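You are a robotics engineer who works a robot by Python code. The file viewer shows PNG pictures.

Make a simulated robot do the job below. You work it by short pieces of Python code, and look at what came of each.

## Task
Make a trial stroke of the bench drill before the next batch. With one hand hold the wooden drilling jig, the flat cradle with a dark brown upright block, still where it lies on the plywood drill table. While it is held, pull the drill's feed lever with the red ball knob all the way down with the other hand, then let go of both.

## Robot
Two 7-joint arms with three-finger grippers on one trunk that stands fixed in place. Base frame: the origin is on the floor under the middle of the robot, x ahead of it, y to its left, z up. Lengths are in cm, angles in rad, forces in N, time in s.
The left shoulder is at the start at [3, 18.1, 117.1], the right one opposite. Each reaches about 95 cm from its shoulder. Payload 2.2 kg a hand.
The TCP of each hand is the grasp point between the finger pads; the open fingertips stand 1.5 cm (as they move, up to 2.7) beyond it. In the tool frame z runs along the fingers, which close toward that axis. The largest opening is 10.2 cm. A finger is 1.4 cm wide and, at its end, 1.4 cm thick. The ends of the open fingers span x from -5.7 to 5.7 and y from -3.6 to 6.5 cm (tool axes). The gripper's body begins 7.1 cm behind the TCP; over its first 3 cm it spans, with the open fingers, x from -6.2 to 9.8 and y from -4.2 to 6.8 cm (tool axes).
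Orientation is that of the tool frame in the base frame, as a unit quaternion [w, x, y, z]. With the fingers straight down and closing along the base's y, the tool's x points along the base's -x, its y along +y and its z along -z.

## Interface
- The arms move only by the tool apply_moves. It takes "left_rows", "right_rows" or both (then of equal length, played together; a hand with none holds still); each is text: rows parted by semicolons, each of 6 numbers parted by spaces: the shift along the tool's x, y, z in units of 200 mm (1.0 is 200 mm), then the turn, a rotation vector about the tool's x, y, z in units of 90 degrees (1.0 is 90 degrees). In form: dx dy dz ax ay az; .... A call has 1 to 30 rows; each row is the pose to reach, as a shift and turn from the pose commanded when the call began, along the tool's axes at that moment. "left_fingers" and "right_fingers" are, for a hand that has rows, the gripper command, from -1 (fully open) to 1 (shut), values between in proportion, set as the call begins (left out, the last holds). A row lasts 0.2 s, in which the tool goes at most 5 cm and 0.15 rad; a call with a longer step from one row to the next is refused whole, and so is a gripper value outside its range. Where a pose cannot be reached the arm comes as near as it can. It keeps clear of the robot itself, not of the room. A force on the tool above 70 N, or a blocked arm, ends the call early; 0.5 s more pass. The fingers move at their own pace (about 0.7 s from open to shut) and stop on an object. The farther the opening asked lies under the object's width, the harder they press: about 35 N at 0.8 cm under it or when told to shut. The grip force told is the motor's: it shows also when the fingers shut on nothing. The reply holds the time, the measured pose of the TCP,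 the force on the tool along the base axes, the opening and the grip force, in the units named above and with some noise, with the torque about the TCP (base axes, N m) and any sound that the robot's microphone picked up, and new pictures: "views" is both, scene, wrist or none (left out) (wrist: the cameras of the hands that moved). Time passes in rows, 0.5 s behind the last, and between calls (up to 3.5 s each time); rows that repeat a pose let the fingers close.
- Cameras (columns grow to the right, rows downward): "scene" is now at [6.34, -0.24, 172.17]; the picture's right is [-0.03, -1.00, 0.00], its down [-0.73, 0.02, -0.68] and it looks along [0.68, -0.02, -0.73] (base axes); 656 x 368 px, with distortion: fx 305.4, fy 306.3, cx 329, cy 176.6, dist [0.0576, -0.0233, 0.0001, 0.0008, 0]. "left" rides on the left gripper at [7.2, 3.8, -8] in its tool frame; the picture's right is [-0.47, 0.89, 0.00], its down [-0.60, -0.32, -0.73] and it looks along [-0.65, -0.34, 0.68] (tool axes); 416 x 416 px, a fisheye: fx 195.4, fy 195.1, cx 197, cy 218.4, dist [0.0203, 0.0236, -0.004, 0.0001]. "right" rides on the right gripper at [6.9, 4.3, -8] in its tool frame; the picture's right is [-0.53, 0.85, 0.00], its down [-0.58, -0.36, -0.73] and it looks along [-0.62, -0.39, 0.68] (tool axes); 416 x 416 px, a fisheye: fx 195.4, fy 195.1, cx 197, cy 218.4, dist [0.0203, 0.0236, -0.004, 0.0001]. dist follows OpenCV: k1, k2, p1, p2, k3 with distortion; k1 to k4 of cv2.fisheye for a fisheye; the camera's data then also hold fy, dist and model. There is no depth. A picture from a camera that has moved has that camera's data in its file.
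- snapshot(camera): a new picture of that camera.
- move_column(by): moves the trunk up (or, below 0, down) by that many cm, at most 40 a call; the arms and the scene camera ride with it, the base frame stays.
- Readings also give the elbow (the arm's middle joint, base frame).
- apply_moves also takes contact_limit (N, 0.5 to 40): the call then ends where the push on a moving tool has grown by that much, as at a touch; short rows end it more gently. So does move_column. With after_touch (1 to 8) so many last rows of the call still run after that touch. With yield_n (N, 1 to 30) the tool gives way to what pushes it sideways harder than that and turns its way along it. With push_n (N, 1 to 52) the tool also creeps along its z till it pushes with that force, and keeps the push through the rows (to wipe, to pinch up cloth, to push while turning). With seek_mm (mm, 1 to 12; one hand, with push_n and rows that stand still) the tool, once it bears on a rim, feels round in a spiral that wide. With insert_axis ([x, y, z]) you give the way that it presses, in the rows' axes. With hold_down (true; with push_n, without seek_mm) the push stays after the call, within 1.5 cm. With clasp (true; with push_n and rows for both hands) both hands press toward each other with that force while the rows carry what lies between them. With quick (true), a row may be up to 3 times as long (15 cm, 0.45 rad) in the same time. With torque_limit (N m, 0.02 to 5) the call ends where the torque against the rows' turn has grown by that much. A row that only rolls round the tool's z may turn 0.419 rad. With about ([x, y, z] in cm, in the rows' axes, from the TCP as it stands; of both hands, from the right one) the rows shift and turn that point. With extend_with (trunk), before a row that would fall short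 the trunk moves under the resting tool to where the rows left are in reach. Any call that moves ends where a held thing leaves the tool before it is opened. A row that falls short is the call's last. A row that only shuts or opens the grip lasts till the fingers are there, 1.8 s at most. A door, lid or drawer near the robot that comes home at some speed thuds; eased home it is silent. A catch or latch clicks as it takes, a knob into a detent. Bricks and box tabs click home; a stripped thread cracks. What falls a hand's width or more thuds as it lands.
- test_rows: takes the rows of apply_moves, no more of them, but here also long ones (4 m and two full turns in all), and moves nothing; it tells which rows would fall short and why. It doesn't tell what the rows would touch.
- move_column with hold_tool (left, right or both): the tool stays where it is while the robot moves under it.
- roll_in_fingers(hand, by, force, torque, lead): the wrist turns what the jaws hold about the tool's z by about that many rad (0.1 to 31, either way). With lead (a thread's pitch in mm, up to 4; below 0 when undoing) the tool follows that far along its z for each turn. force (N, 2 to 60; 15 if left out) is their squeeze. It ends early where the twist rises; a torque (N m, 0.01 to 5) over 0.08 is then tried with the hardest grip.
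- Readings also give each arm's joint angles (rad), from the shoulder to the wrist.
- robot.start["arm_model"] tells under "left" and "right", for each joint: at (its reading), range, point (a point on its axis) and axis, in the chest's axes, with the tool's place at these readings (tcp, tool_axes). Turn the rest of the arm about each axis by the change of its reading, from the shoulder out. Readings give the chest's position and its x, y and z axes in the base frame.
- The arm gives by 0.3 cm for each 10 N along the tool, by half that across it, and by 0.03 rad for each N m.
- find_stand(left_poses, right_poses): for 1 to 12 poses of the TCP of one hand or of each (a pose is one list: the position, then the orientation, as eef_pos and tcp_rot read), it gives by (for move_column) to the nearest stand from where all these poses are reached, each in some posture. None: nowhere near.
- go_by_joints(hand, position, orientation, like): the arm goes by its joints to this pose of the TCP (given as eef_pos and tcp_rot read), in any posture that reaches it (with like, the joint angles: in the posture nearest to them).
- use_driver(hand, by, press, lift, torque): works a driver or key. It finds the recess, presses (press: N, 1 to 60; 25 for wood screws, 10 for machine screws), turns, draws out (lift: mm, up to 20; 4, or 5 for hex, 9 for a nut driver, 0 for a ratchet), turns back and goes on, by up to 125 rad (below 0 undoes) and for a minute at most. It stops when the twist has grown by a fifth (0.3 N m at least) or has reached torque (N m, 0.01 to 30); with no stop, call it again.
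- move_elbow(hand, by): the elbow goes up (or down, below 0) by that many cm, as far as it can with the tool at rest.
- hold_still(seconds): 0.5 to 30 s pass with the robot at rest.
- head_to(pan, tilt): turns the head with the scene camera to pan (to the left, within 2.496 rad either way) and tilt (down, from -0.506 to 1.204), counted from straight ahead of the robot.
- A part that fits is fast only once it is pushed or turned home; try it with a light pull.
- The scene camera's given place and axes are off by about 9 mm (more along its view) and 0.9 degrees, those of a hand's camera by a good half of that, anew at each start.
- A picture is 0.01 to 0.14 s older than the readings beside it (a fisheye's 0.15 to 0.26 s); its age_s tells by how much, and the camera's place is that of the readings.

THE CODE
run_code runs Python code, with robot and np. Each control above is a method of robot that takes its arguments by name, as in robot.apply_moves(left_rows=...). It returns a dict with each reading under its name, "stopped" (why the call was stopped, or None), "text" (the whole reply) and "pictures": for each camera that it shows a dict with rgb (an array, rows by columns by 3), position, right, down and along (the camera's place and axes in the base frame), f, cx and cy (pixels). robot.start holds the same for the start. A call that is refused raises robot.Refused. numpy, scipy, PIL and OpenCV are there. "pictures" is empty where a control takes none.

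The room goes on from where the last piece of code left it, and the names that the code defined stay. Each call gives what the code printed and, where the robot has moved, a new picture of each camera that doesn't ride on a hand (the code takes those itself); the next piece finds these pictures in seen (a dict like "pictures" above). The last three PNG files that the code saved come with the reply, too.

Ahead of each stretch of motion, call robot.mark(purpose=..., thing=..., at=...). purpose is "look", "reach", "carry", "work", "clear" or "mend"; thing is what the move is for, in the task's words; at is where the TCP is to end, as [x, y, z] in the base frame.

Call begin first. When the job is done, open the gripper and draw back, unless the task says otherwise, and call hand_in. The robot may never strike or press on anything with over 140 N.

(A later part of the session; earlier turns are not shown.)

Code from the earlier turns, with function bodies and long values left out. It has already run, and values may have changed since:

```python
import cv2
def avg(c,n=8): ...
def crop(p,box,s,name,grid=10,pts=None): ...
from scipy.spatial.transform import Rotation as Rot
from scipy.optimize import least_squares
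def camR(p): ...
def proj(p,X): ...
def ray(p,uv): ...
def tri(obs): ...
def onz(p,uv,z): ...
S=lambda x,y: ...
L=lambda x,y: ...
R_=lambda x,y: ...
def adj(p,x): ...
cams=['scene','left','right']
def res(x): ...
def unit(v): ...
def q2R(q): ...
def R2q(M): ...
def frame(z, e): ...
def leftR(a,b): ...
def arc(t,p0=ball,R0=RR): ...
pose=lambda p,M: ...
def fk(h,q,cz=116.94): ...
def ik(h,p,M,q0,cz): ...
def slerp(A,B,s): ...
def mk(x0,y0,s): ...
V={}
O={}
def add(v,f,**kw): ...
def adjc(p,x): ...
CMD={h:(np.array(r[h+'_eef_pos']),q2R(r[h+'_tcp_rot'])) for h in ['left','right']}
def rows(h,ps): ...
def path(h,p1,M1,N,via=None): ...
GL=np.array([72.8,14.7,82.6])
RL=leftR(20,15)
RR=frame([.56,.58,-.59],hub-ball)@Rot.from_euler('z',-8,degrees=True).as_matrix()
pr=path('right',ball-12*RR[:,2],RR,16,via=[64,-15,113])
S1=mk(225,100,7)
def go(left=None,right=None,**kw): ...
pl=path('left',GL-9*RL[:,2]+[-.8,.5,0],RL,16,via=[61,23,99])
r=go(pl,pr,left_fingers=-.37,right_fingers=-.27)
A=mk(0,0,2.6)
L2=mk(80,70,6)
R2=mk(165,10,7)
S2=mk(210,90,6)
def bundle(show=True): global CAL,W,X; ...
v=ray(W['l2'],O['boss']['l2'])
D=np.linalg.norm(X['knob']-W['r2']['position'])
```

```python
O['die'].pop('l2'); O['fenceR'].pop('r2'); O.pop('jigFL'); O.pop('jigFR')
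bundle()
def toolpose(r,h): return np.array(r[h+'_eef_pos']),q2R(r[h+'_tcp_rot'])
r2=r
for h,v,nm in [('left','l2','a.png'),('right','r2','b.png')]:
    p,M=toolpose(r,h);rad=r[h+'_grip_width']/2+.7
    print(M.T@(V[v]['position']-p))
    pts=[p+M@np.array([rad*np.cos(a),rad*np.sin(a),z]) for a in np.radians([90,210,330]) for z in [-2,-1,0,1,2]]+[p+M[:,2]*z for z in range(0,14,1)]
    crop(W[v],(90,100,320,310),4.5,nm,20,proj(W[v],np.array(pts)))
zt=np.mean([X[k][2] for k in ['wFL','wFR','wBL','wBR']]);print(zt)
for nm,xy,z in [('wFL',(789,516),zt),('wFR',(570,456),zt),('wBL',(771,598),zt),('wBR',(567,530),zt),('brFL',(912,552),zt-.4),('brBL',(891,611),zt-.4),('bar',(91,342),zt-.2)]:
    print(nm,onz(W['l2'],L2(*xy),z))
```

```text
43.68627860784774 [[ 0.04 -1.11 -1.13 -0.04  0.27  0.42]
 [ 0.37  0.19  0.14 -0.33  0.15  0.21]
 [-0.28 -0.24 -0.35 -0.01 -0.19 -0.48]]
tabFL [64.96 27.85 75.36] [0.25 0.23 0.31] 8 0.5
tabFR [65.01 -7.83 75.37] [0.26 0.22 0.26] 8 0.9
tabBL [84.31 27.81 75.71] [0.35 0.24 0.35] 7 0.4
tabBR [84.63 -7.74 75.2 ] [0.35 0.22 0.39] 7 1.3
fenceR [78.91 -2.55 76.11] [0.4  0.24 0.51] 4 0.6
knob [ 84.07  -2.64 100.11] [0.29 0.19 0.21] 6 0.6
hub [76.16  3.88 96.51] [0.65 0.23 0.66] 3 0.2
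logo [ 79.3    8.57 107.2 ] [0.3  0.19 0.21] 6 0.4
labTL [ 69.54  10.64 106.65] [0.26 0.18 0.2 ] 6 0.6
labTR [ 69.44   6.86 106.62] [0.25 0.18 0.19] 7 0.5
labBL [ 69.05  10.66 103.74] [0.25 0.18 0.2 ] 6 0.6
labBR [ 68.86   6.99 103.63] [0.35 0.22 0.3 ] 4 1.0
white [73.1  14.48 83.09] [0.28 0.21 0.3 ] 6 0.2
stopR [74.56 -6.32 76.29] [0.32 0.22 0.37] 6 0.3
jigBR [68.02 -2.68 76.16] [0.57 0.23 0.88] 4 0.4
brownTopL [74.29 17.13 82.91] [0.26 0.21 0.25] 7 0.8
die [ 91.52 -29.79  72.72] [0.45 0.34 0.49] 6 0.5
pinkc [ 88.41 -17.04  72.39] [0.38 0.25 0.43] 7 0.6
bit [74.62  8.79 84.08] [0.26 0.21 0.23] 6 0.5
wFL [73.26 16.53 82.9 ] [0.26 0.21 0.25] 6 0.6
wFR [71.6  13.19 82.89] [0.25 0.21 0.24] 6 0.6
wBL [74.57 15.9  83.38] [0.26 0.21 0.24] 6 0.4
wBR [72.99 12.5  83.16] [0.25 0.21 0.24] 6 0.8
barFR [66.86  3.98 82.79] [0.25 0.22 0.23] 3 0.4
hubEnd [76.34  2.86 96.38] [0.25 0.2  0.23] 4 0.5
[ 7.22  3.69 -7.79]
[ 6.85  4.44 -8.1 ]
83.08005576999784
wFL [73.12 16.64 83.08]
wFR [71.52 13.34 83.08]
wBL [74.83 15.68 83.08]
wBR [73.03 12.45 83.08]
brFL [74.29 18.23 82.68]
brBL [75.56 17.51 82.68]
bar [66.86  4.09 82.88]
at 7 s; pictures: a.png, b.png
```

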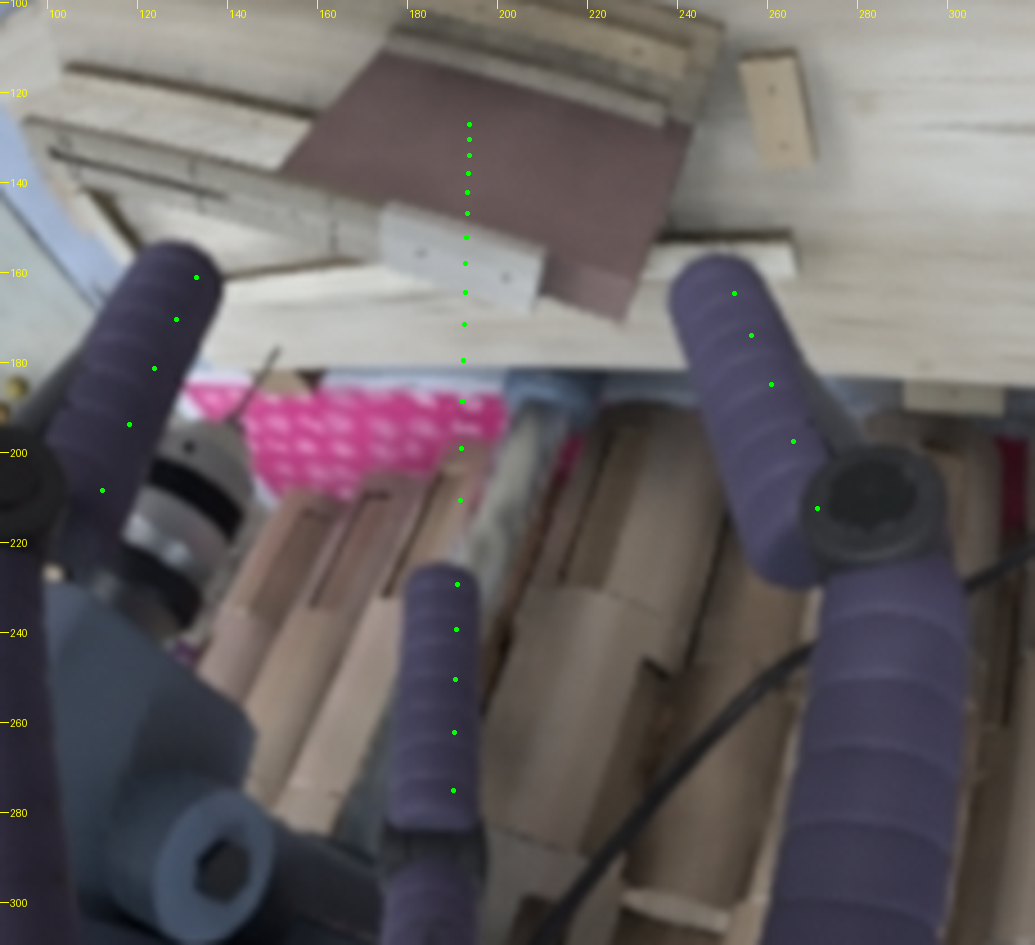

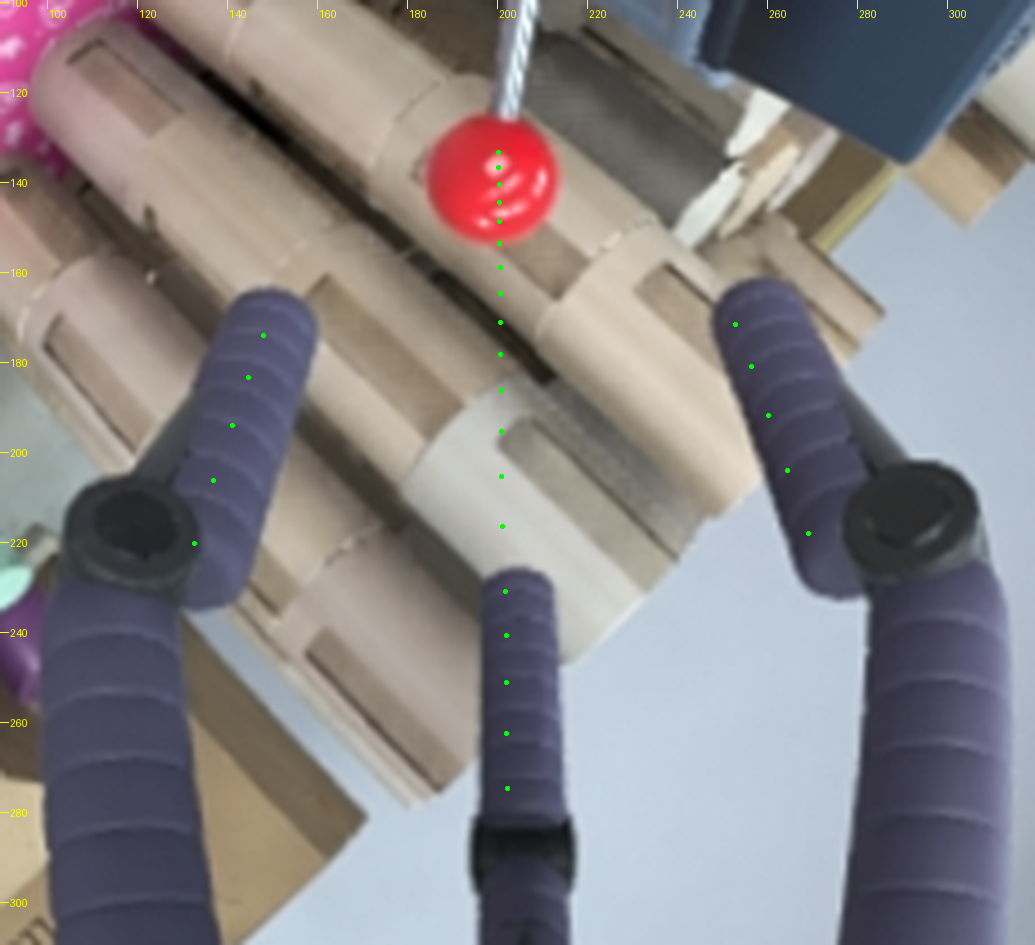

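```python
T=mk(90,100,4.5)
TC={}
for h,v,pos in [('left','l2',[7.2,3.8,-8]),('right','r2',[6.9,4.3,-8])]:
    q=dict(V[v]);q['position']=np.array(pos,float)
    for k in ['right','down','along']: q[k]=(toolpose(r2,h)[1].T@V[v][k]+toolpose(robot.start,h)[1].T@V[v[0]+'0'][k])/2
    TC[v[0]]=q
tips=dict(l=np.array([T(717,297),T(442,593),T(180,284)]),r=np.array([T(758,321),T(518,598),T(273,330)]));rads=dict(l=6.78/2+.7,r=6.26/2+.7)
def bundle(show=True):
    global W,X,CAL
    vs=list(V);ks=[k for k in O if len(O[k])>1];ci=dict(s=0,l=1,r=2);n0=18+6*len(vs)
    idx={v:[j for j,k in enumerate(ks) if v in O[k]] for v in vs};uv={v:np.array([O[ks[j]][v] for j in idx[v]]) for v in vs}
    def cam(x,i,v): return adjc(V[v],x[6*ci[v[0]]:6*ci[v[0]]+6]+x[18+6*i:24+6*i])
    def res(x):
        r=[x[:18]/np.r_[[.5,.5,.8]+[.009]*3,([.28,.28,.4]+[.005]*3)*2],x[18:n0]/np.tile([.1]*3+[.0015]*3,len(vs)),x[-2:]/[.15,.3]];Xs=x[n0:-2].reshape(-1,3)
        for i,v in enumerate(vs):
            if idx[v]:
                e=((proj(cam(x,i,v),Xs[idx[v]])-uv[v])/V[v].get('sig',.5)).ravel(); r.append(np.sign(e)*np.sqrt(2*(np.sqrt(1+e*e)-1)))
        for c in 'lr':
            rad=rads[c]+x[-2];pts=np.array([[rad*np.cos(a),rad*np.sin(a),1.8+x[-1]] for a in np.radians([90,210,330])])
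            r.append(((proj(adjc(TC[c],x[6*ci[c]:6*ci[c]+6]),pts)-tips[c])/[.6,1.2]).ravel())
        return np.concatenate(r)
    x0=np.r_[np.zeros(n0),np.concatenate([tri([(V[v],u) for v,u in O[k].items()])[0] for k in ks]),0,0]
    s=least_squares(res,x0,x_scale='jac');W={v:cam(s.x,i,v) for i,v in enumerate(vs)};X=dict(zip(ks,s.x[n0:-2].reshape(-1,3)));CAL=dict(zip('slr',s.x[:18].reshape(3,6)))
    sd=np.sqrt(np.diag(np.linalg.inv(s.jac.T@s.jac)))[n0:-2].reshape(-1,3)
    print(s.cost,s.x[:18].reshape(3,6)*[1,1,1,57,57,57],s.x[-2:],s.fun[-12:])
    for j,k in enumerate(ks):
        if show is True or k in show: print(k,X[k],sd[j],len(O[k]),max(np.linalg.norm(proj(W[v],X[k])[0]-u) for v,u in O[k].items()).round(1))
bundle()
zt=np.mean([X[k][2] for k in ['wFL','wFR','wBL','wBR']]);print(zt)
for nm,xy,z in [('wFL',(789,516),zt),('wFR',(570,456),zt),('wBL',(771,598),zt),('wBR',(567,530),zt),('brFL',(912,552),zt-.4),('brBL',(891,611),zt-.4),('bar',(91,342),zt-.2)]:
    print(nm,onz(W['l2'],L2(*xy),z))
```

```text
46.09970705353357 [[ 0.06 -1.11 -1.36 -0.05  0.29  0.37]
 [ 0.53  0.09  0.17 -0.38  0.07  0.14]
 [-0.41 -0.13 -0.29  0.02 -0.15 -0.53]] [0.02 0.07] [ 0.07  0.23  0.45 -0.97 -0.24 -0.07  0.02  0.51  0.12 -0.4  -0.23  0.48]
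tabFL [65.03 27.91 75.11] [0.18 0.14 0.25] 8 0.5
tabFR [65.09 -7.93 75.18] [0.2  0.14 0.21] 8 0.9
tabBL [84.44 27.87 75.48] [0.3  0.16 0.32] 7 0.5
tabBR [84.81 -7.85 74.97] [0.3  0.13 0.35] 7 1.4
fenceR [79.06 -2.63 75.89] [0.36 0.17 0.47] 4 0.6
knob [84.26 -2.69 99.99] [0.22 0.11 0.15] 6 0.6
hub [76.36  3.85 96.3 ] [0.62 0.17 0.64] 3 0.2
logo [ 79.51   8.58 107.05] [0.22 0.11 0.17] 6 0.4
labTL [ 69.7   10.65 106.49] [0.18 0.11 0.16] 6 0.8
labTR [ 69.6    6.85 106.46] [0.17 0.1  0.14] 7 0.5
labBL [ 69.21  10.67 103.57] [0.17 0.1  0.15] 6 0.6
labBR [ 69.01   6.98 103.47] [0.3  0.16 0.27] 4 0.9
white [73.23 14.49 82.86] [0.22 0.13 0.25] 6 0.2
stopR [74.7  -6.41 76.06] [0.27 0.15 0.32] 6 0.3
jigBR [68.14 -2.76 75.91] [0.54 0.16 0.85] 4 0.4
brownTopL [74.41 17.15 82.68] [0.19 0.12 0.18] 7 0.9
die [ 91.69 -29.95  72.57] [0.4  0.27 0.46] 6 0.5
pinkc [ 88.58 -17.18  72.19] [0.33 0.17 0.39] 7 0.6
bit [74.75  8.77 83.88] [0.18 0.13 0.16] 6 0.5
wFL [73.38 16.55 82.67] [0.19 0.12 0.18] 6 0.6
wFR [71.71 13.19 82.67] [0.18 0.12 0.17] 6 0.6
wBL [74.7  15.91 83.15] [0.19 0.12 0.18] 6 0.4
wBR [73.11 12.5  82.94] [0.18 0.13 0.17] 6 0.8
barFR [66.93  3.94 82.6 ] [0.18 0.16 0.18] 3 0.4
hubEnd [76.46  2.83 96.24] [0.2  0.14 0.18] 4 0.5
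82.85921224219645
wFL [73.24 16.66 82.86]
wFR [71.63 13.33 82.86]
wBL [74.96 15.7  82.86]
wBR [73.15 12.44 82.86]
brFL [74.41 18.26 82.46]
brBL [75.68 17.54 82.46]
bar [66.94  4.   82.66]
at 7 s; pictures: none, as the robot has not moved
```

```python
d=unit([.458,.889,0]); n=np.array([d[1],-d[0],0]); RL=leftR(19,14); C=np.array([73.25,14.53,82.7]); th=1.65
def gres(x):
    p=x[:3];rad=x[3];z=RL[:,2]
    f=[RL@np.array([np.cos(a),np.sin(a),0]) for a in np.radians([90,210,330])]
    cb=p+(rad-.7)*f[1]+1.1*z-C
    return [cb@n-th/2,cb[2],(p+rad*f[0]+2*z-C)@n+th/2+.7,cb@d-.2]
s=least_squares(gres,np.r_[C,2]);GL=s.x[:3];print(s.x,'width',2*(s.x[3]-.7))
for a in np.radians([90,210,330]):
    for rad in [4.1,s.x[3]]:
        q=GL+RL@np.array([rad*np.cos(a),rad*np.sin(a),2])-C;print(np.array([q@n,q@d,q[2]]))
robot.mark(purpose="reach",thing="wooden drilling jig",at=[float(v) for v in GL])
r=go(path('left',GL,RL,8),contact_limit=5)
V['l3']=avg('left',3); crop(V['l3'],(60,90,340,330),4,'a.png',20)
```

```text
[72.62 15.33 83.36  2.23] width 3.061782975374854
[-2.43  2.99 -2.8 ]
[-1.52  1.53 -2.06]
[ 3.54  0.12 -0.24]
[ 1.72 -0.03 -0.67]
[-2.43 -3.72 -0.49]
[-1.52 -2.12 -0.8 ]
t: 10.7
left_eef_pos: [72.37, 15.25, 83.28]
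left_tcp_rot: [0.026, -0.044, 0.978, -0.203]
left_wrist_force: [-0.5, -0.7, 0.5]
left_moment: [0.03, 0.01, -0.02]
left_grip_width: 6.78
left_finger_force: 0.1
left_joint angles: [0.087, 1.066, 0.063, 0.897, 0.075, 1.049, -0.047]
left_elbow: [37.64, 25.76, 117.02]
right_eef_pos: [76.77, -9.7, 107.27]
right_tcp_rot: [0.357, -0.127, 0.883, 0.276]
right_wrist_force: [0.1, -0.4, -0.1]
right_moment: [-0.02, 0.01, 0.03]
right_grip_width: 6.26
right_finger_force: 0.1
right_joint angles: [-0.019, 0.511, 0.436, 0.948, 0.555, 0.677, -0.723]
right_elbow: [29.89, -25.74, 127.83]
left joints allow a turn about the tool's z of: [2.967, -2.967]
trunk travel left (down, up): [-13.5, 40.5]
chest position: [0.45, -0.13, 104.97]
chest axes: [[1.0, 0.0, -0.0044], [0.0, 1.0, 0.0], [0.0044, 0.0, 1.0]]
head pan, tilt: [-0.03, 0.819]
at 11 s; pictures: scene, a.png
```

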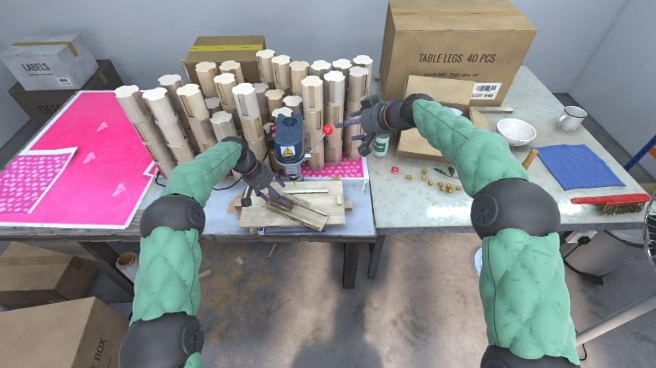

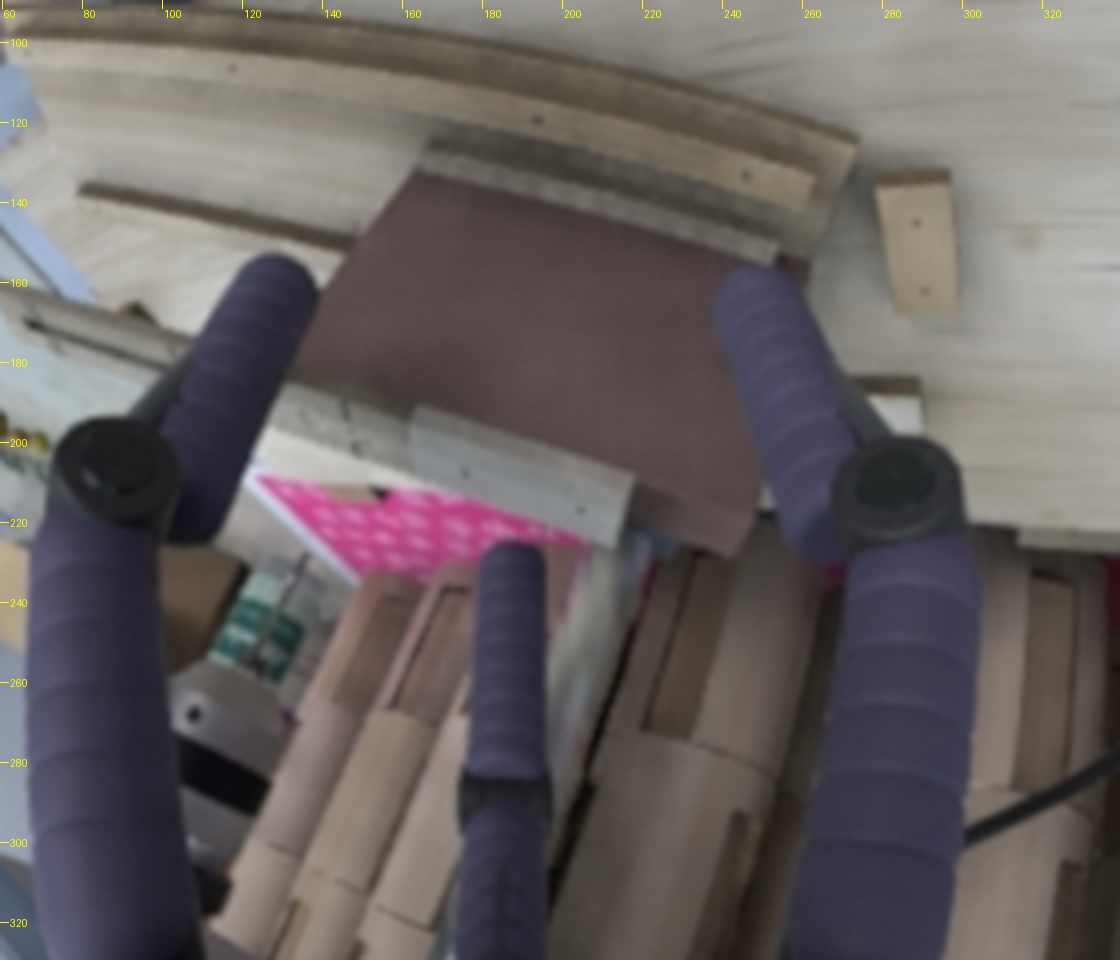

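```python
L3=mk(60,90,4);r3=r
add('l3',L3,wFL=(633,485),wFR=(411,416),wBL=(614,551),wBR=(410,471),n1=(466,472),n2=(581,510),n3=(746,175),n4=(538,120),n5=(916,222),n6=(925,291),brFL=(756,515),brBL=(734,558),bit=(306,554),n7=(233,68))
add('l2',L2,n1=(621,517),n2=(735,550),n3=(909,248),n4=(701,190),n5=(1090,299),n6=(1105,375),brFL=(912,552),brBL=(891,611),n7=(374,128))
bundle(['wFL','wFR','wBL','wBR','n1','n2','n3','n4','n7','brFL','brBL','knob','hubEnd','bit'])
# TCP as implied by the fitted camera
def tcp_from(v):
    q=adjc(TC[v[0]],CAL[v[0]]);M=camR(W[v])@camR(q).T;return W[v]['position']-M@q['position'],M
print(tcp_from('l3')[0],GL,tcp_from('l2')[0],pl[-1][0],tcp_from('r2')[0],pr[-1][0])
for k in ['wFL','wFR','wBL','wBR','n1','n2','brFL','brBL','barFR','n3','n4','n7']:
    q=X[k]-C;print(k,np.array([q@n,q@d,q[2]]))
```

```text
52.84079521541528 [[ 0.06 -1.16 -1.5  -0.1   0.32  0.35]
 [ 0.55  0.13  0.11 -0.35  0.01  0.1 ]
 [-0.39 -0.1  -0.33  0.04 -0.25 -0.58]] [0.02 0.03] [-0.03  0.24  0.44 -0.97 -0.19 -0.09  0.13  0.5   0.19 -0.38 -0.25  0.43]
knob [84.22 -2.75 99.99] [0.22 0.11 0.15] 6 0.5
bit [74.76  8.72 83.79] [0.16 0.12 0.14] 7 0.5
wFL [73.38 16.51 82.59] [0.17 0.11 0.15] 7 0.6
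wFR [71.75 13.15 82.58] [0.16 0.12 0.14] 7 0.6
wBL [74.72 15.84 83.02] [0.17 0.11 0.14] 7 0.4
wBR [73.09 12.4  82.8 ] [0.17 0.12 0.15] 7 1.0
hubEnd [76.42  2.77 96.25] [0.2  0.14 0.17] 4 0.6
n1 [73.01 13.62 82.75] [0.22 0.19 0.2 ] 2 0.2
n2 [73.84 15.48 82.81] [0.23 0.16 0.19] 2 0.2
n3 [71.8  17.54 76.8 ] [0.33 0.21 0.54] 2 0.1
n4 [69.79 14.29 77.18] [0.39 0.53 0.88] 2 0.2
brFL [74.54 18.13 82.23] [0.23 0.13 0.19] 2 0.3
brBL [75.69 17.52 82.37] [0.24 0.13 0.19] 2 0.1
n7 [66.73  7.69 76.58] [0.18 0.49 0.48] 2 0.2
[72.29 15.21 83.4 ] [72.62 15.33 83.36] [70.95 18.64 90.58] [71.19 18.89 90.77] [ 76.72  -9.37 107.38] [ 76.97  -9.47 107.39]
wFL [-0.79  1.82 -0.11]
wFR [-0.71 -1.91 -0.12]
wBL [0.7  1.84 0.32]
wBR [ 0.83 -1.97  0.1 ]
n1 [ 0.21 -0.92  0.05]
n2 [0.09 1.11 0.11]
brFL [-0.51  3.79 -0.47]
brBL [ 0.8   3.78 -0.33]
barFR [ -0.76 -12.37  -0.18]
n3 [-2.67  2.02 -5.9 ]
n4 [-2.96 -1.79 -5.52]
n7 [-2.67 -9.07 -6.12]
at 11 s; pictures: none, as the robot has not moved
```

```python
GL2=GL+.3*n+[0,0,-.2]
robot.mark(purpose="work",thing="wooden drilling jig",at=[float(v) for v in GL2])
r=go([(GL2,RL)]*4,left_fingers=.48)
V['l4']=avg('left',3);w=adjc(V['l4'],CAL['l']); pl4=V.pop('l4')
JK=['wFL','wFR','wBL','wBR','n1','n2','brFL','brBL','barFR','n3','n4','n5','n6','n7']
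crop(w,(40,80,340,330),4,'a.png',20,proj(w,np.array([X[k] for k in JK])))
```

```text
t: 12.2
left_eef_pos: [72.64, 15.18, 83.29]
left_tcp_rot: [0.026, -0.042, 0.978, -0.202]
left_wrist_force: [-1.3, 2.3, 3.1]
left_mean force: [-0.61, 0.84, 1.85]
left_moment: [0.07, 0.25, -0.11]
left_grip_width: 2.77
left_finger_force: 15.9
left_joint angles: [0.086, 1.084, 0.054, 0.878, 0.07, 1.061, -0.045]
left_elbow: [38.12, 25.55, 116.45]
right_eef_pos: [76.75, -9.69, 107.28]
right_tcp_rot: [0.357, -0.127, 0.883, 0.276]
right_wrist_force: [0.4, 0.2, 0.2]
right_mean force: [0.25, -0.14, -0.03]
right_moment: [0.02, -0.01, 0.01]
right_grip_width: 6.26
right_finger_force: 0.0
right_joint angles: [-0.019, 0.511, 0.436, 0.948, 0.555, 0.677, -0.723]
right_elbow: [29.89, -25.74, 127.83]
left joints allow a turn about the tool's z of: [2.967, -2.967]
trunk travel left (down, up): [-13.5, 40.5]
chest position: [0.41, -0.11, 104.97]
chest axes: [[1.0, 0.0001, -0.004], [-0.0001, 1.0, -0.0001], [0.004, 0.0001, 1.0]]
head pan, tilt: [-0.03, 0.819]
at 12 s; pictures: scene, a.png
```

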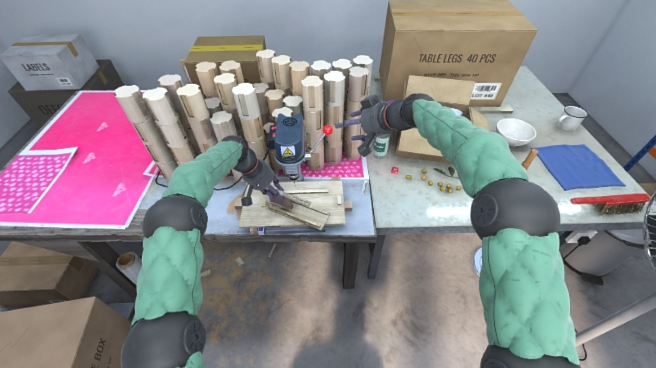

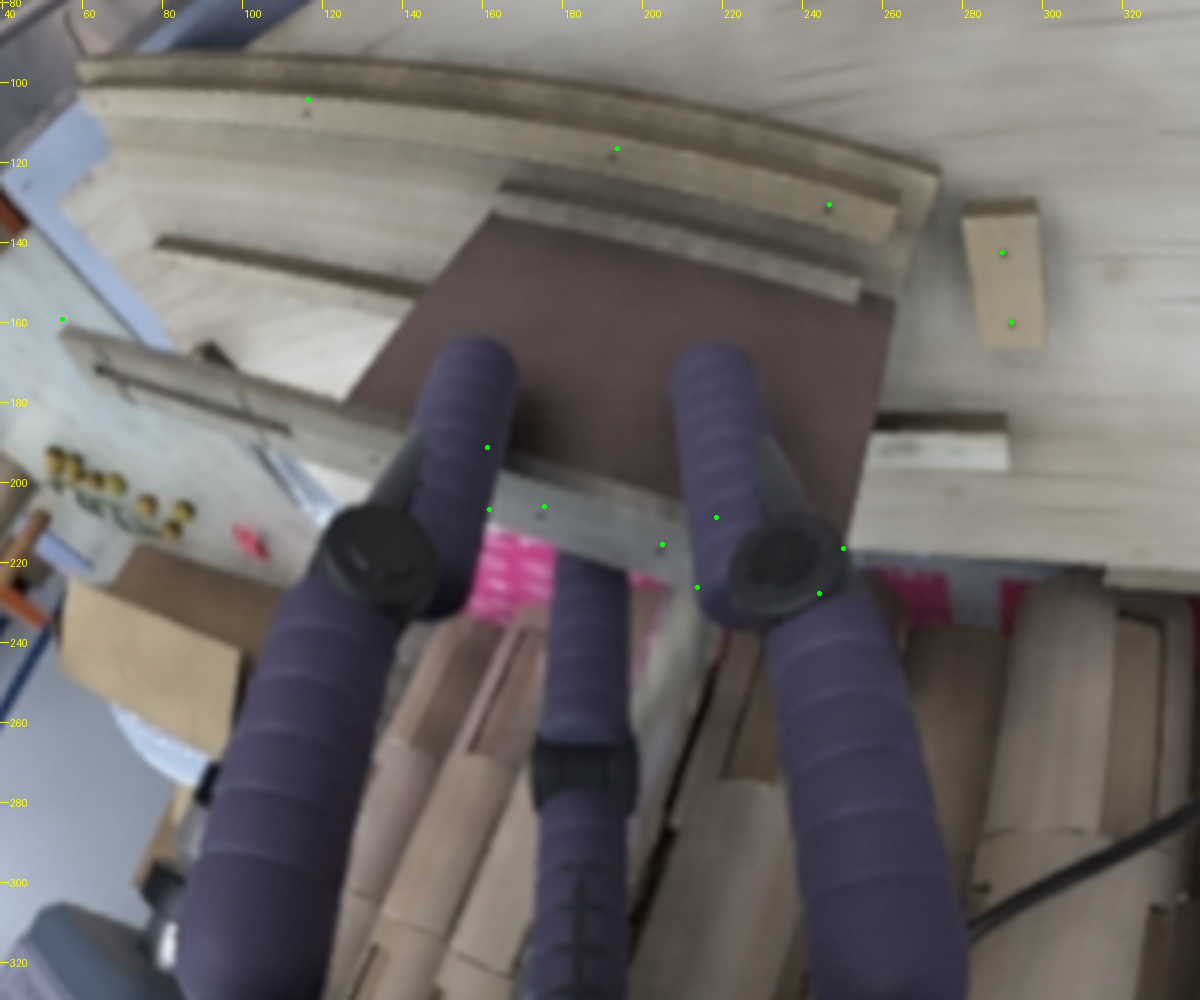

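```python
ax=[float(v) for v in RL.T@np.array([0,0,-1.])]
robot.mark(purpose="work",thing="wooden drilling jig",at=[float(v) for v in GL2])
r=go([CMD['left']]*3,push_n=8,insert_axis=ax,hold_down=True)
pl5=avg('left',3);w=adjc(pl5,CAL['l'])
crop(w,(40,80,340,330),4,'a.png',20,proj(w,np.array([X[k] for k in JK])))
```

```text
t: 13.0
left_eef_pos: [72.66, 15.17, 83.28]
left_tcp_rot: [0.026, -0.042, 0.978, -0.202]
left_wrist_force: [-1.3, 1.1, 7.4]
left_mean force: [-1.2, 1.64, 5.73]
left_still pressing with: 8
left_moment: [0.09, 0.38, -0.07]
left_grip_width: 2.77
left_finger_force: 15.3
left_joint angles: [0.086, 1.087, 0.054, 0.873, 0.068, 1.063, -0.044]
left_elbow: [37.88, 25.23, 116.4]
right_eef_pos: [76.72, -9.71, 107.3]
right_tcp_rot: [0.357, -0.127, 0.883, 0.276]
right_wrist_force: [0.2, -0.5, 0.1]
right_mean force: [-0.1, 0.03, -0.11]
right_moment: [0.01, 0.02, 0.02]
right_grip_width: 6.26
right_finger_force: 0.1
right_joint angles: [-0.019, 0.513, 0.436, 0.946, 0.555, 0.677, -0.723]
right_elbow: [29.89, -25.74, 127.83]
left joints allow a turn about the tool's z of: [2.967, -2.967]
trunk travel left (down, up): [-13.5, 40.5]
chest position: [0.47, -0.02, 105.02]
chest axes: [[1.0, 0.0, -0.0035], [0.0, 1.0, 0.0], [0.0035, 0.0, 1.0]]
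head pan, tilt: [-0.03, 0.819]
at 13 s; pictures: scene, a.png
```

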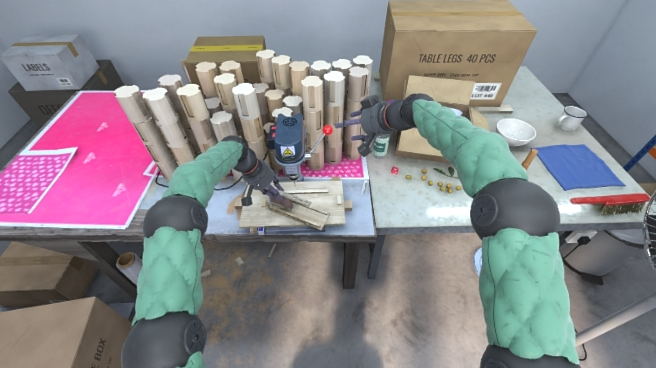

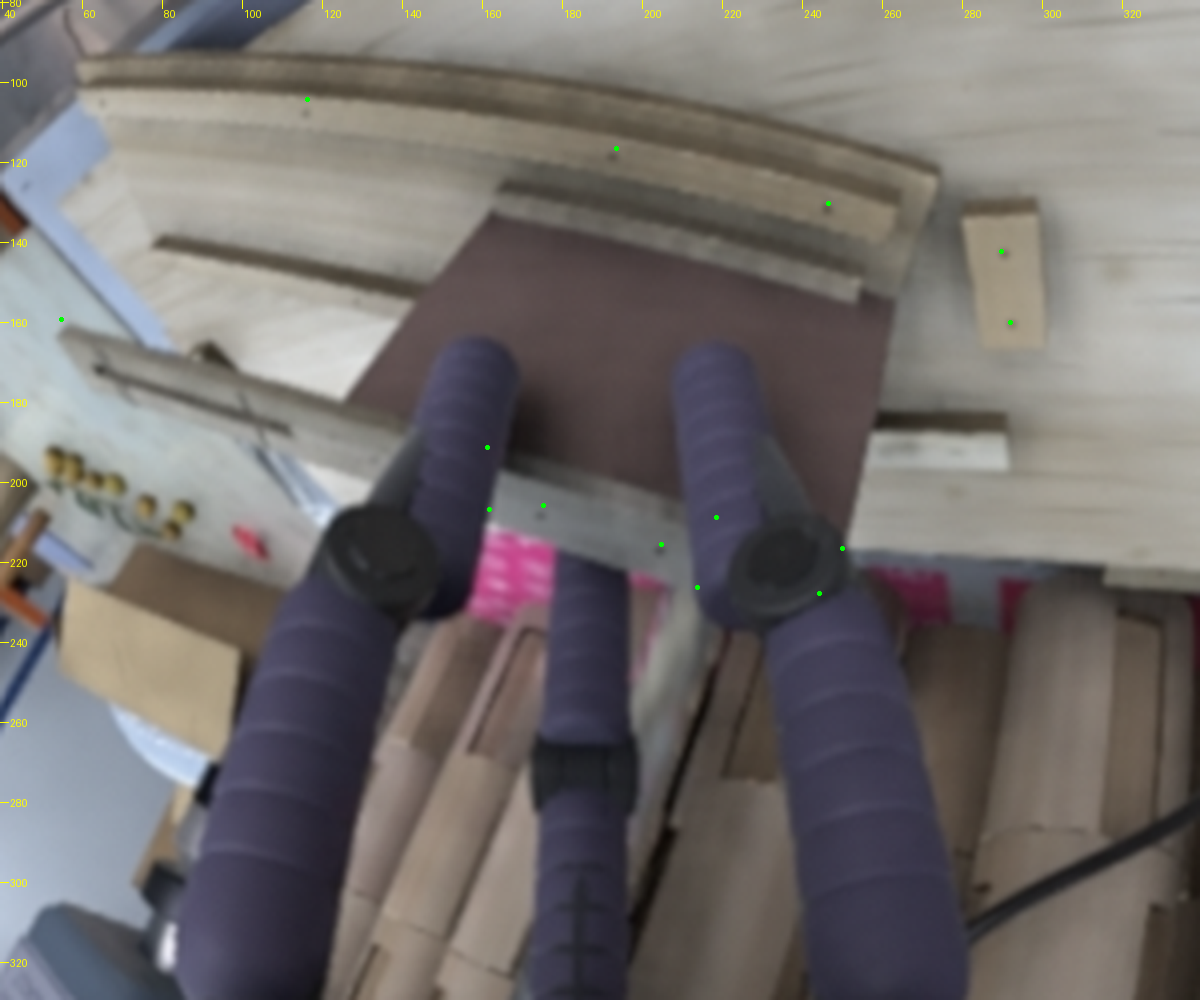

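```python
ball=X['knob'].copy(); off=np.array([.2,.05,.08])
robot.mark(purpose="reach",thing="feed lever's red ball knob",at=[float(v) for v in ball])
r=go(right=path('right',ball+off,RR,9))
V['r3']=avg('right',3);w=adjc(V['r3'],CAL['r']); crop(w,(0,0,416,416),2.6,'a.png',20,proj(w,np.array([ball,X['hubEnd'],r['right_eef_pos']])))
```

```text
t: 15.3
left_eef_pos: [72.66, 15.16, 83.28]
left_tcp_rot: [0.026, -0.043, 0.978, -0.202]
left_wrist_force: [-1.2, -0.2, 8.0]
left_still pressing with: 8
left_moment: [0.13, 0.34, -0.08]
left_grip_width: 2.77
left_finger_force: 15.9
left_joint angles: [0.086, 1.086, 0.054, 0.876, 0.068, 1.063, -0.042]
left_elbow: [37.88, 25.23, 116.4]
right_eef_pos: [84.28, -2.45, 100.23]
right_tcp_rot: [0.357, -0.128, 0.883, 0.276]
right_wrist_force: [0.1, 0.2, 0.2]
right_moment: [0.01, 0.01, -0.02]
right_grip_width: 6.26
right_finger_force: 0.1
right_joint angles: [-0.077, 0.935, 0.286, 0.637, 0.49, 0.681, -0.618]
right_elbow: [37.18, -20.57, 119.11]
right joints allow a turn about the tool's z of: [3.665, -2.443]
trunk travel left (down, up): [-13.5, 40.5]
chest position: [0.51, 0.0, 105.01]
chest axes: [[1.0, 0.0, -0.0039], [0.0, 1.0, -0.0002], [0.0039, 0.0002, 1.0]]
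head pan, tilt: [-0.03, 0.819]
at 15 s; pictures: scene, a.png
```

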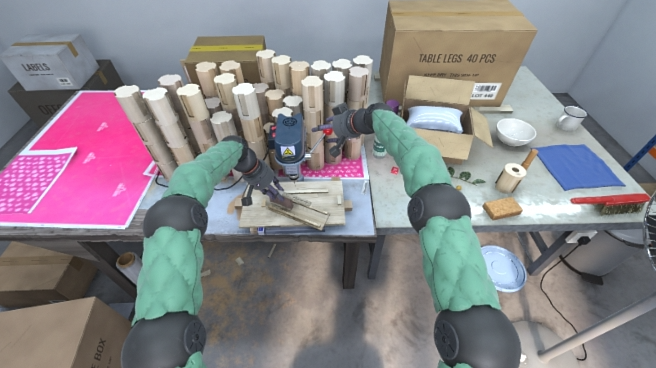

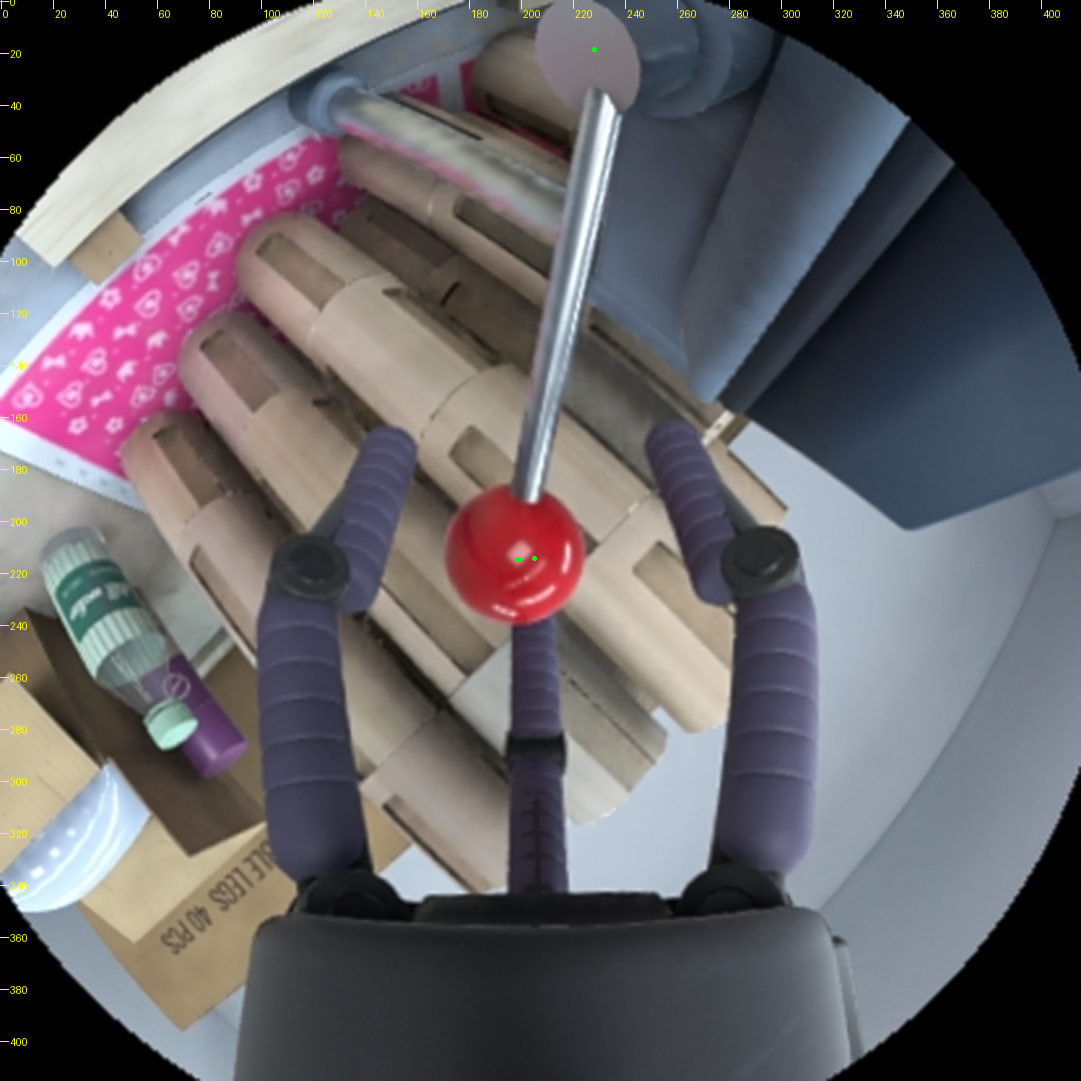

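```python
def ballfit(p,guess,rad):
    im=p['rgb'].astype(float);red=im[...,0]-(im[...,1]+im[...,2])/2
    m=(red>70).astype(np.uint8);yy,xx=np.mgrid[:m.shape[0],:m.shape[1]];m[np.hypot(xx-guess[0],yy-guess[1])>rad]=0
    big=cv2.resize(red*(np.hypot(xx-guess[0],yy-guess[1])<rad),None,fx=4,fy=4,interpolation=cv2.INTER_LINEAR)
    cs=cv2.findContours((big>70).astype(np.uint8),cv2.RETR_EXTERNAL,cv2.CHAIN_APPROX_NONE)[0];c=(max(cs,key=cv2.contourArea)[:,0]+.5)/4-.5
    rs=np.array([ray(p,u) for u in c[::4]])
    s=least_squares(lambda x:200*(np.arccos(np.clip(rs@ray(p,x[:2]),-1,1))-x[2]/200),np.r_[c.mean(0),20],loss='cauchy',f_scale=.4);return s.x[:2],s.x[2]/200
u3,a3=ballfit(V['r3'],(198,213),35);u2,a2=ballfit(V['r2'],(199,139),22);print(u2,a2,u3,a3)
O['knob']['r3']=u3;O['knob']['r2']=u2
add('r3',A,hubEnd=(588,58),tabBR=(54,267),hd=(912,531),h1=(27,398),h2=(146,465),tabc=(98,285))
add('r2',A,hd=(757,353),h1=(137,322),h2=(224,257),tabc=(223,243))
bundle(['knob','hubEnd','tabFL','tabFR','tabBL','tabBR','logo','bit'])
for v,a in [('r2',a2),('r3',a3)]: print('dia',2*np.sin(a)*np.linalg.norm(X['knob']-W[v]['position']))
p3,M3=tcp_from('r3');print(p3,'ball in tool',M3.T@(X['knob']-p3),'base',X['knob']-p3)
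v=ray(W['l2'],O['boss']['l2'])
for y in [12.5,13,13.5]: print('boss',W['l2']['position']+v*(y-W['l2']['position'][1])/v[1])
q=X['knob']-X['hubEnd'];print(q,np.hypot(q[0],q[2]),np.degrees(np.arctan2(q[0],q[2])))
ball=X['knob'].copy();hub=X['hubEnd'].copy()
Ry=lambda t:Rot.from_rotvec([0,-np.radians(t),0]).as_matrix()
for k in [.5,.7,1]:
    print(k,robot.test_rows(right_rows=rows('right',[(hub+Ry(t)@(ball-hub),Ry(k*t)@RR) for t in range(6,181,6)]))['text'])
```

```text
[199.17 139.59] 0.07368262101230946 [198.5 213.5] 0.13127800151141802
158.59570758450533 [[ 0.   -1.17 -1.53 -0.09  0.35  0.3 ]
 [ 0.56  0.13  0.09 -0.36 -0.    0.07]
 [-0.39 -0.11 -0.35 -0.   -0.22 -0.57]] [0.03 0.03] [-0.04  0.23  0.41 -1.01 -0.2  -0.15  0.17  0.54  0.22 -0.38 -0.2   0.48]
tabFL [65.01 27.91 75.  ] [0.16 0.12 0.23] 8 0.5
tabFR [65.05 -8.02 75.15] [0.19 0.13 0.18] 8 0.8
tabBL [84.47 27.85 75.36] [0.29 0.14 0.29] 7 0.5
tabBR [84.54 -7.98 75.23] [0.26 0.11 0.31] 8 1.5
knob [84.38 -2.7  99.93] [0.19 0.09 0.12] 7 0.6
logo [ 79.53   8.57 107.04] [0.22 0.1  0.16] 6 0.4
bit [74.75  8.72 83.82] [0.16 0.11 0.13] 7 0.5
hubEnd [76.57  2.82 96.13] [0.17 0.13 0.14] 5 0.6
dia 3.3342174362512815
dia 3.1729057952238975
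[ 84.05  -2.52 100.31] ball in tool [ 0.04 -0.44  0.31] base [ 0.33 -0.18 -0.39]
boss [77.26 12.5  95.92]
boss [76.68 13.   95.92]
boss [76.11 13.5  95.92]
[ 7.81 -5.52  3.79] 8.680734245133177 64.10730839233939
0.5 right hand would fall short: row 22, 23, 24, 25, 26, 27, 28, 29, 30 (row 22: joint 3, 7 at its end (1 is at the shoulder); short by 1.0 cm and 0.052 rad; another posture of the arm reaches the last pose; with extend_with the robot looks for a place from which the rows are in reach)
0.7 right hand would fall short: row 18, 19, 20, 21, 22, 23, 24, 25, 26, 27, 28, 29, 30 (row 18: joint 3, 7 at its end (1 is at the shoulder); short by 0.9 cm and 0.07 rad; another posture of the arm reaches the last pose; with extend_with the robot looks for a place from which the rows are in reach)
1 right hand would fall short: row 14, 15, 16, 17, 18, 19, 20, 21, 22, 23, 24, 25, 26, 27, 28, 29, 30 (row 14: joint 4, 7 at its end (1 is at the shoulder); short by 0.7 cm and 0.07 rad; no clear posture reaches the last pose from here; with extend_with the robot looks for a place from which the rows are in reach)
at 15 s; pictures: scene
```

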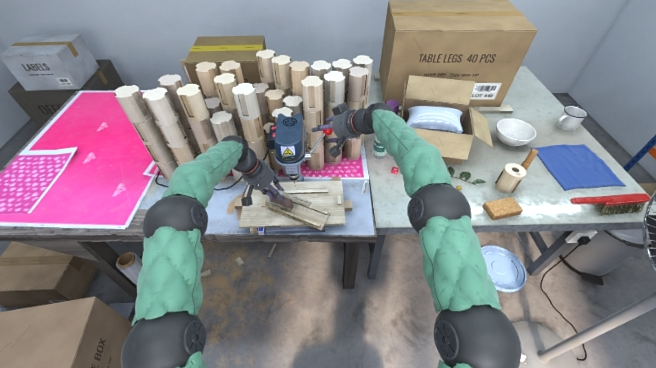

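```python
for k in ['h1','h2']: O.pop(k)
bundle(['knob','hubEnd','hd','tabc'])
p3,M3=tcp_from('r3');dl=X['knob']-p3;print(dl)
ball=X['knob'].copy();hub=X['hubEnd'].copy()
G0=CMD['right'][0]+dl
robot.mark(purpose="reach",thing="feed lever's red ball knob",at=[float(v) for v in ball])
r=go(right=[(G0,RR)]*4,right_fingers=.45)
pr4=avg('right',3);w=adjc(pr4,CAL['r']); crop(w,(0,0,416,416),2.6,'a.png',20,proj(w,np.array([ball,hub,r['right_eef_pos']])))
print(ball,hub,G0)
```

```text
62.29605195535923 [[ 0.   -1.18 -1.52 -0.1   0.35  0.32]
 [ 0.56  0.13  0.09 -0.35 -0.01  0.08]
 [-0.4  -0.11 -0.35  0.01 -0.21 -0.57]] [0.03 0.03] [-0.06  0.23  0.43 -1.01 -0.18 -0.13  0.2   0.54  0.21 -0.36 -0.22  0.48]
knob [84.34 -2.7  99.94] [0.19 0.09 0.11] 7 0.6
hubEnd [76.59  2.83 96.13] [0.17 0.13 0.14] 5 0.7
hd [ 83.37   5.21 106.95] [0.22 0.17 0.12] 2 0.1
tabc [85.84 -7.05 77.46] [0.37 0.12 0.52] 2 3.1
[ 0.28 -0.19 -0.39]
t: 16.5
left_eef_pos: [72.66, 15.17, 83.28]
left_tcp_rot: [0.026, -0.042, 0.978, -0.201]
left_wrist_force: [-0.9, 0.4, 8.0]
left_mean force: [-1.26, 0.45, 7.77]
left_still pressing with: 8
left_moment: [0.11, 0.3, -0.08]
left_grip_width: 2.77
left_finger_force: 15.5
left_joint angles: [0.086, 1.086, 0.054, 0.874, 0.068, 1.061, -0.042]
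left_elbow: [37.88, 25.23, 116.4]
right_eef_pos: [84.33, -2.72, 99.81]
right_tcp_rot: [0.356, -0.13, 0.883, 0.278]
right_wrist_force: [-3.6, 0.8, 0.5]
right_mean force: [-2.49, 0.64, -0.02]
right_moment: [0.07, 0.14, -0.09]
right_grip_width: 2.99
right_finger_force: 17.0
right_joint angles: [-0.072, 0.949, 0.283, 0.627, 0.496, 0.686, -0.627]
right_elbow: [37.18, -20.27, 118.5]
right joints allow a turn about the tool's z of: [3.665, -2.443]
trunk travel left (down, up): [-13.5, 40.5]
chest position: [0.46, 0.01, 105.01]
chest axes: [[1.0, 0.0001, -0.0035], [-0.0001, 1.0, -0.0003], [0.0035, 0.0003, 1.0]]
head pan, tilt: [-0.03, 0.819]
[84.34 -2.7  99.94] [76.59  2.83 96.13] [84.71 -2.88 99.68]
at 17 s; pictures: scene, a.png
```

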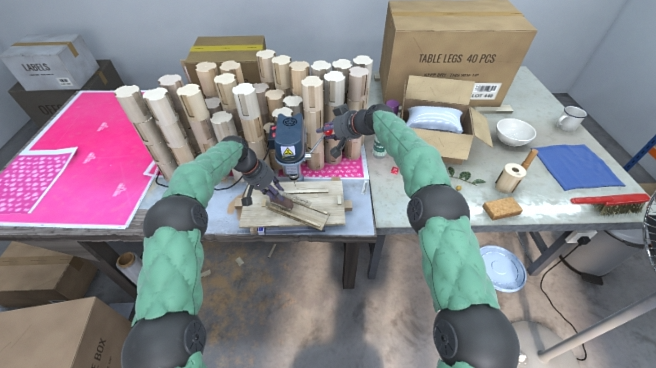

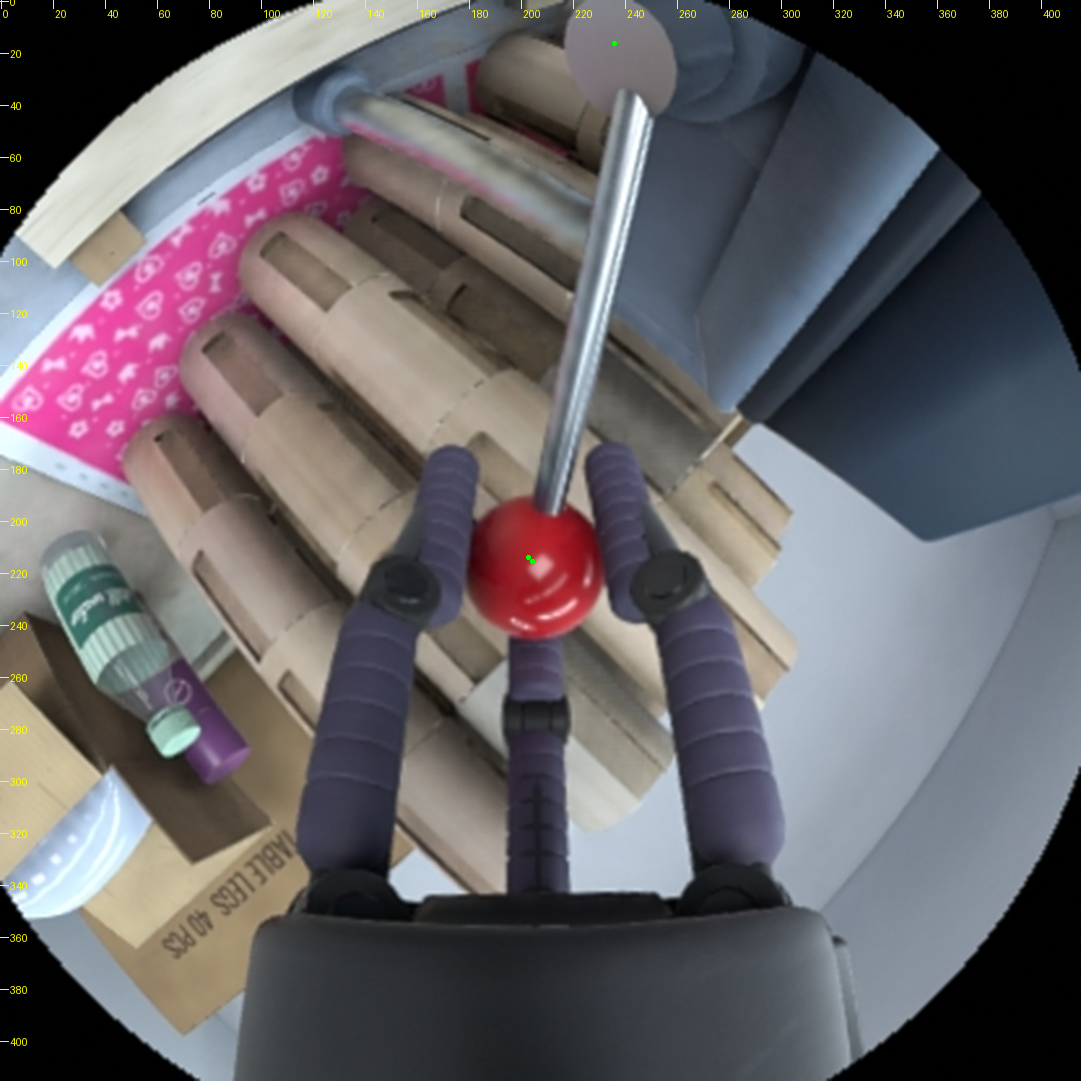

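```python
hrot=lambda t:50*np.tanh(t/55)
corr=np.array([-.05,0,0])
def lev(t): return (G0+corr+Ry(t)@(ball-hub)-(ball-hub),Ry(hrot(t))@RR)
def report(r,name='a.png'):
    p,M=toolpose(r,'right');q=p-hub;ang=np.degrees(np.arctan2(q[0],q[2]));f=np.array(r['right_wrist_force']);m=np.array(r['right_moment'])
    er=unit([q[0],0,q[2]]);et=np.array([-er[2],0,er[0]])
    print('turned',round(63.8-ang,1),'R',np.hypot(q[0],q[2]).round(2),'F rad,tan,y',np.array([f@er,f@et,f[1]]),'torque hub',(np.cross(q/100,f)+m)[1].round(2))
    pp=avg('right',2);u,a=ballfit(pp,(205,215),45);print('ball px',u,a)
    w=adjc(pp,CAL['r']);crop(w,(0,0,416,416),2,name,20,proj(w,np.array([hub])))
    pL=avg('left',2);w=adjc(pL,CAL['l']);crop(w,(0,40,340,380),3,'b.png',20,proj(w,np.array([X[k] for k in JK+['bit']])))
    pS=avg('scene',4);crop(pS,(220,90,400,240),6,'c.png')
    return pp,pL,pS
print(ballfit(pr4,(205,215),45))
robot.mark(purpose="work",thing="feed lever with the red ball knob",at=[float(v) for v in lev(44)[0]])
r=go(right=[lev(t) for t in [1.5,4]+list(np.arange(7,44.1,37/12))],contact_limit=18)
a=report(r)
```

```text
(array([206.34, 220.69]), np.float64(0.12393189473637665))
t: 20.0
left_eef_pos: [72.69, 15.16, 83.27]
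left_tcp_rot: [0.024, -0.043, 0.978, -0.201]
left_wrist_force: [-2.6, -0.2, 8.4]
left_still pressing with: 8
left_moment: [0.18, 0.36, -0.01]
left_grip_width: 2.77
left_finger_force: 15.9
left_joint angles: [0.084, 1.084, 0.054, 0.876, 0.066, 1.063, -0.04]
left_elbow: [37.88, 25.23, 116.4]
right_eef_pos: [79.77, -2.72, 103.88]
right_tcp_rot: [0.596, -0.204, 0.742, 0.229]
right_wrist_force: [-0.5, 3.4, -12.6]
right_moment: [-0.13, -0.09, -0.01]
right_grip_width: 2.99
right_finger_force: 17.3
right_joint angles: [-0.052, 0.354, 1.278, 0.347, 1.527, 0.461, -1.927]
right_elbow: [27.89, -21.24, 117.62]
right joints allow a turn about the tool's z of: [5.585, -1.222]
trunk travel left (down, up): [-13.5, 40.5]
chest position: [0.39, -0.0, 105.14]
chest axes: [[1.0, 0.0001, -0.0044], [-0.0001, 1.0, -0.0004], [0.0044, 0.0004, 1.0]]
head pan, tilt: [-0.03, 0.819]
turned 41.5 R 8.38 F rad,tan,y [-11.85  -4.32   3.4 ] torque hub 0.27
ball px [209.26 223.6 ] 0.10512292009905573
at 20 s; pictures: scene, a.png, b.png, c.png
```

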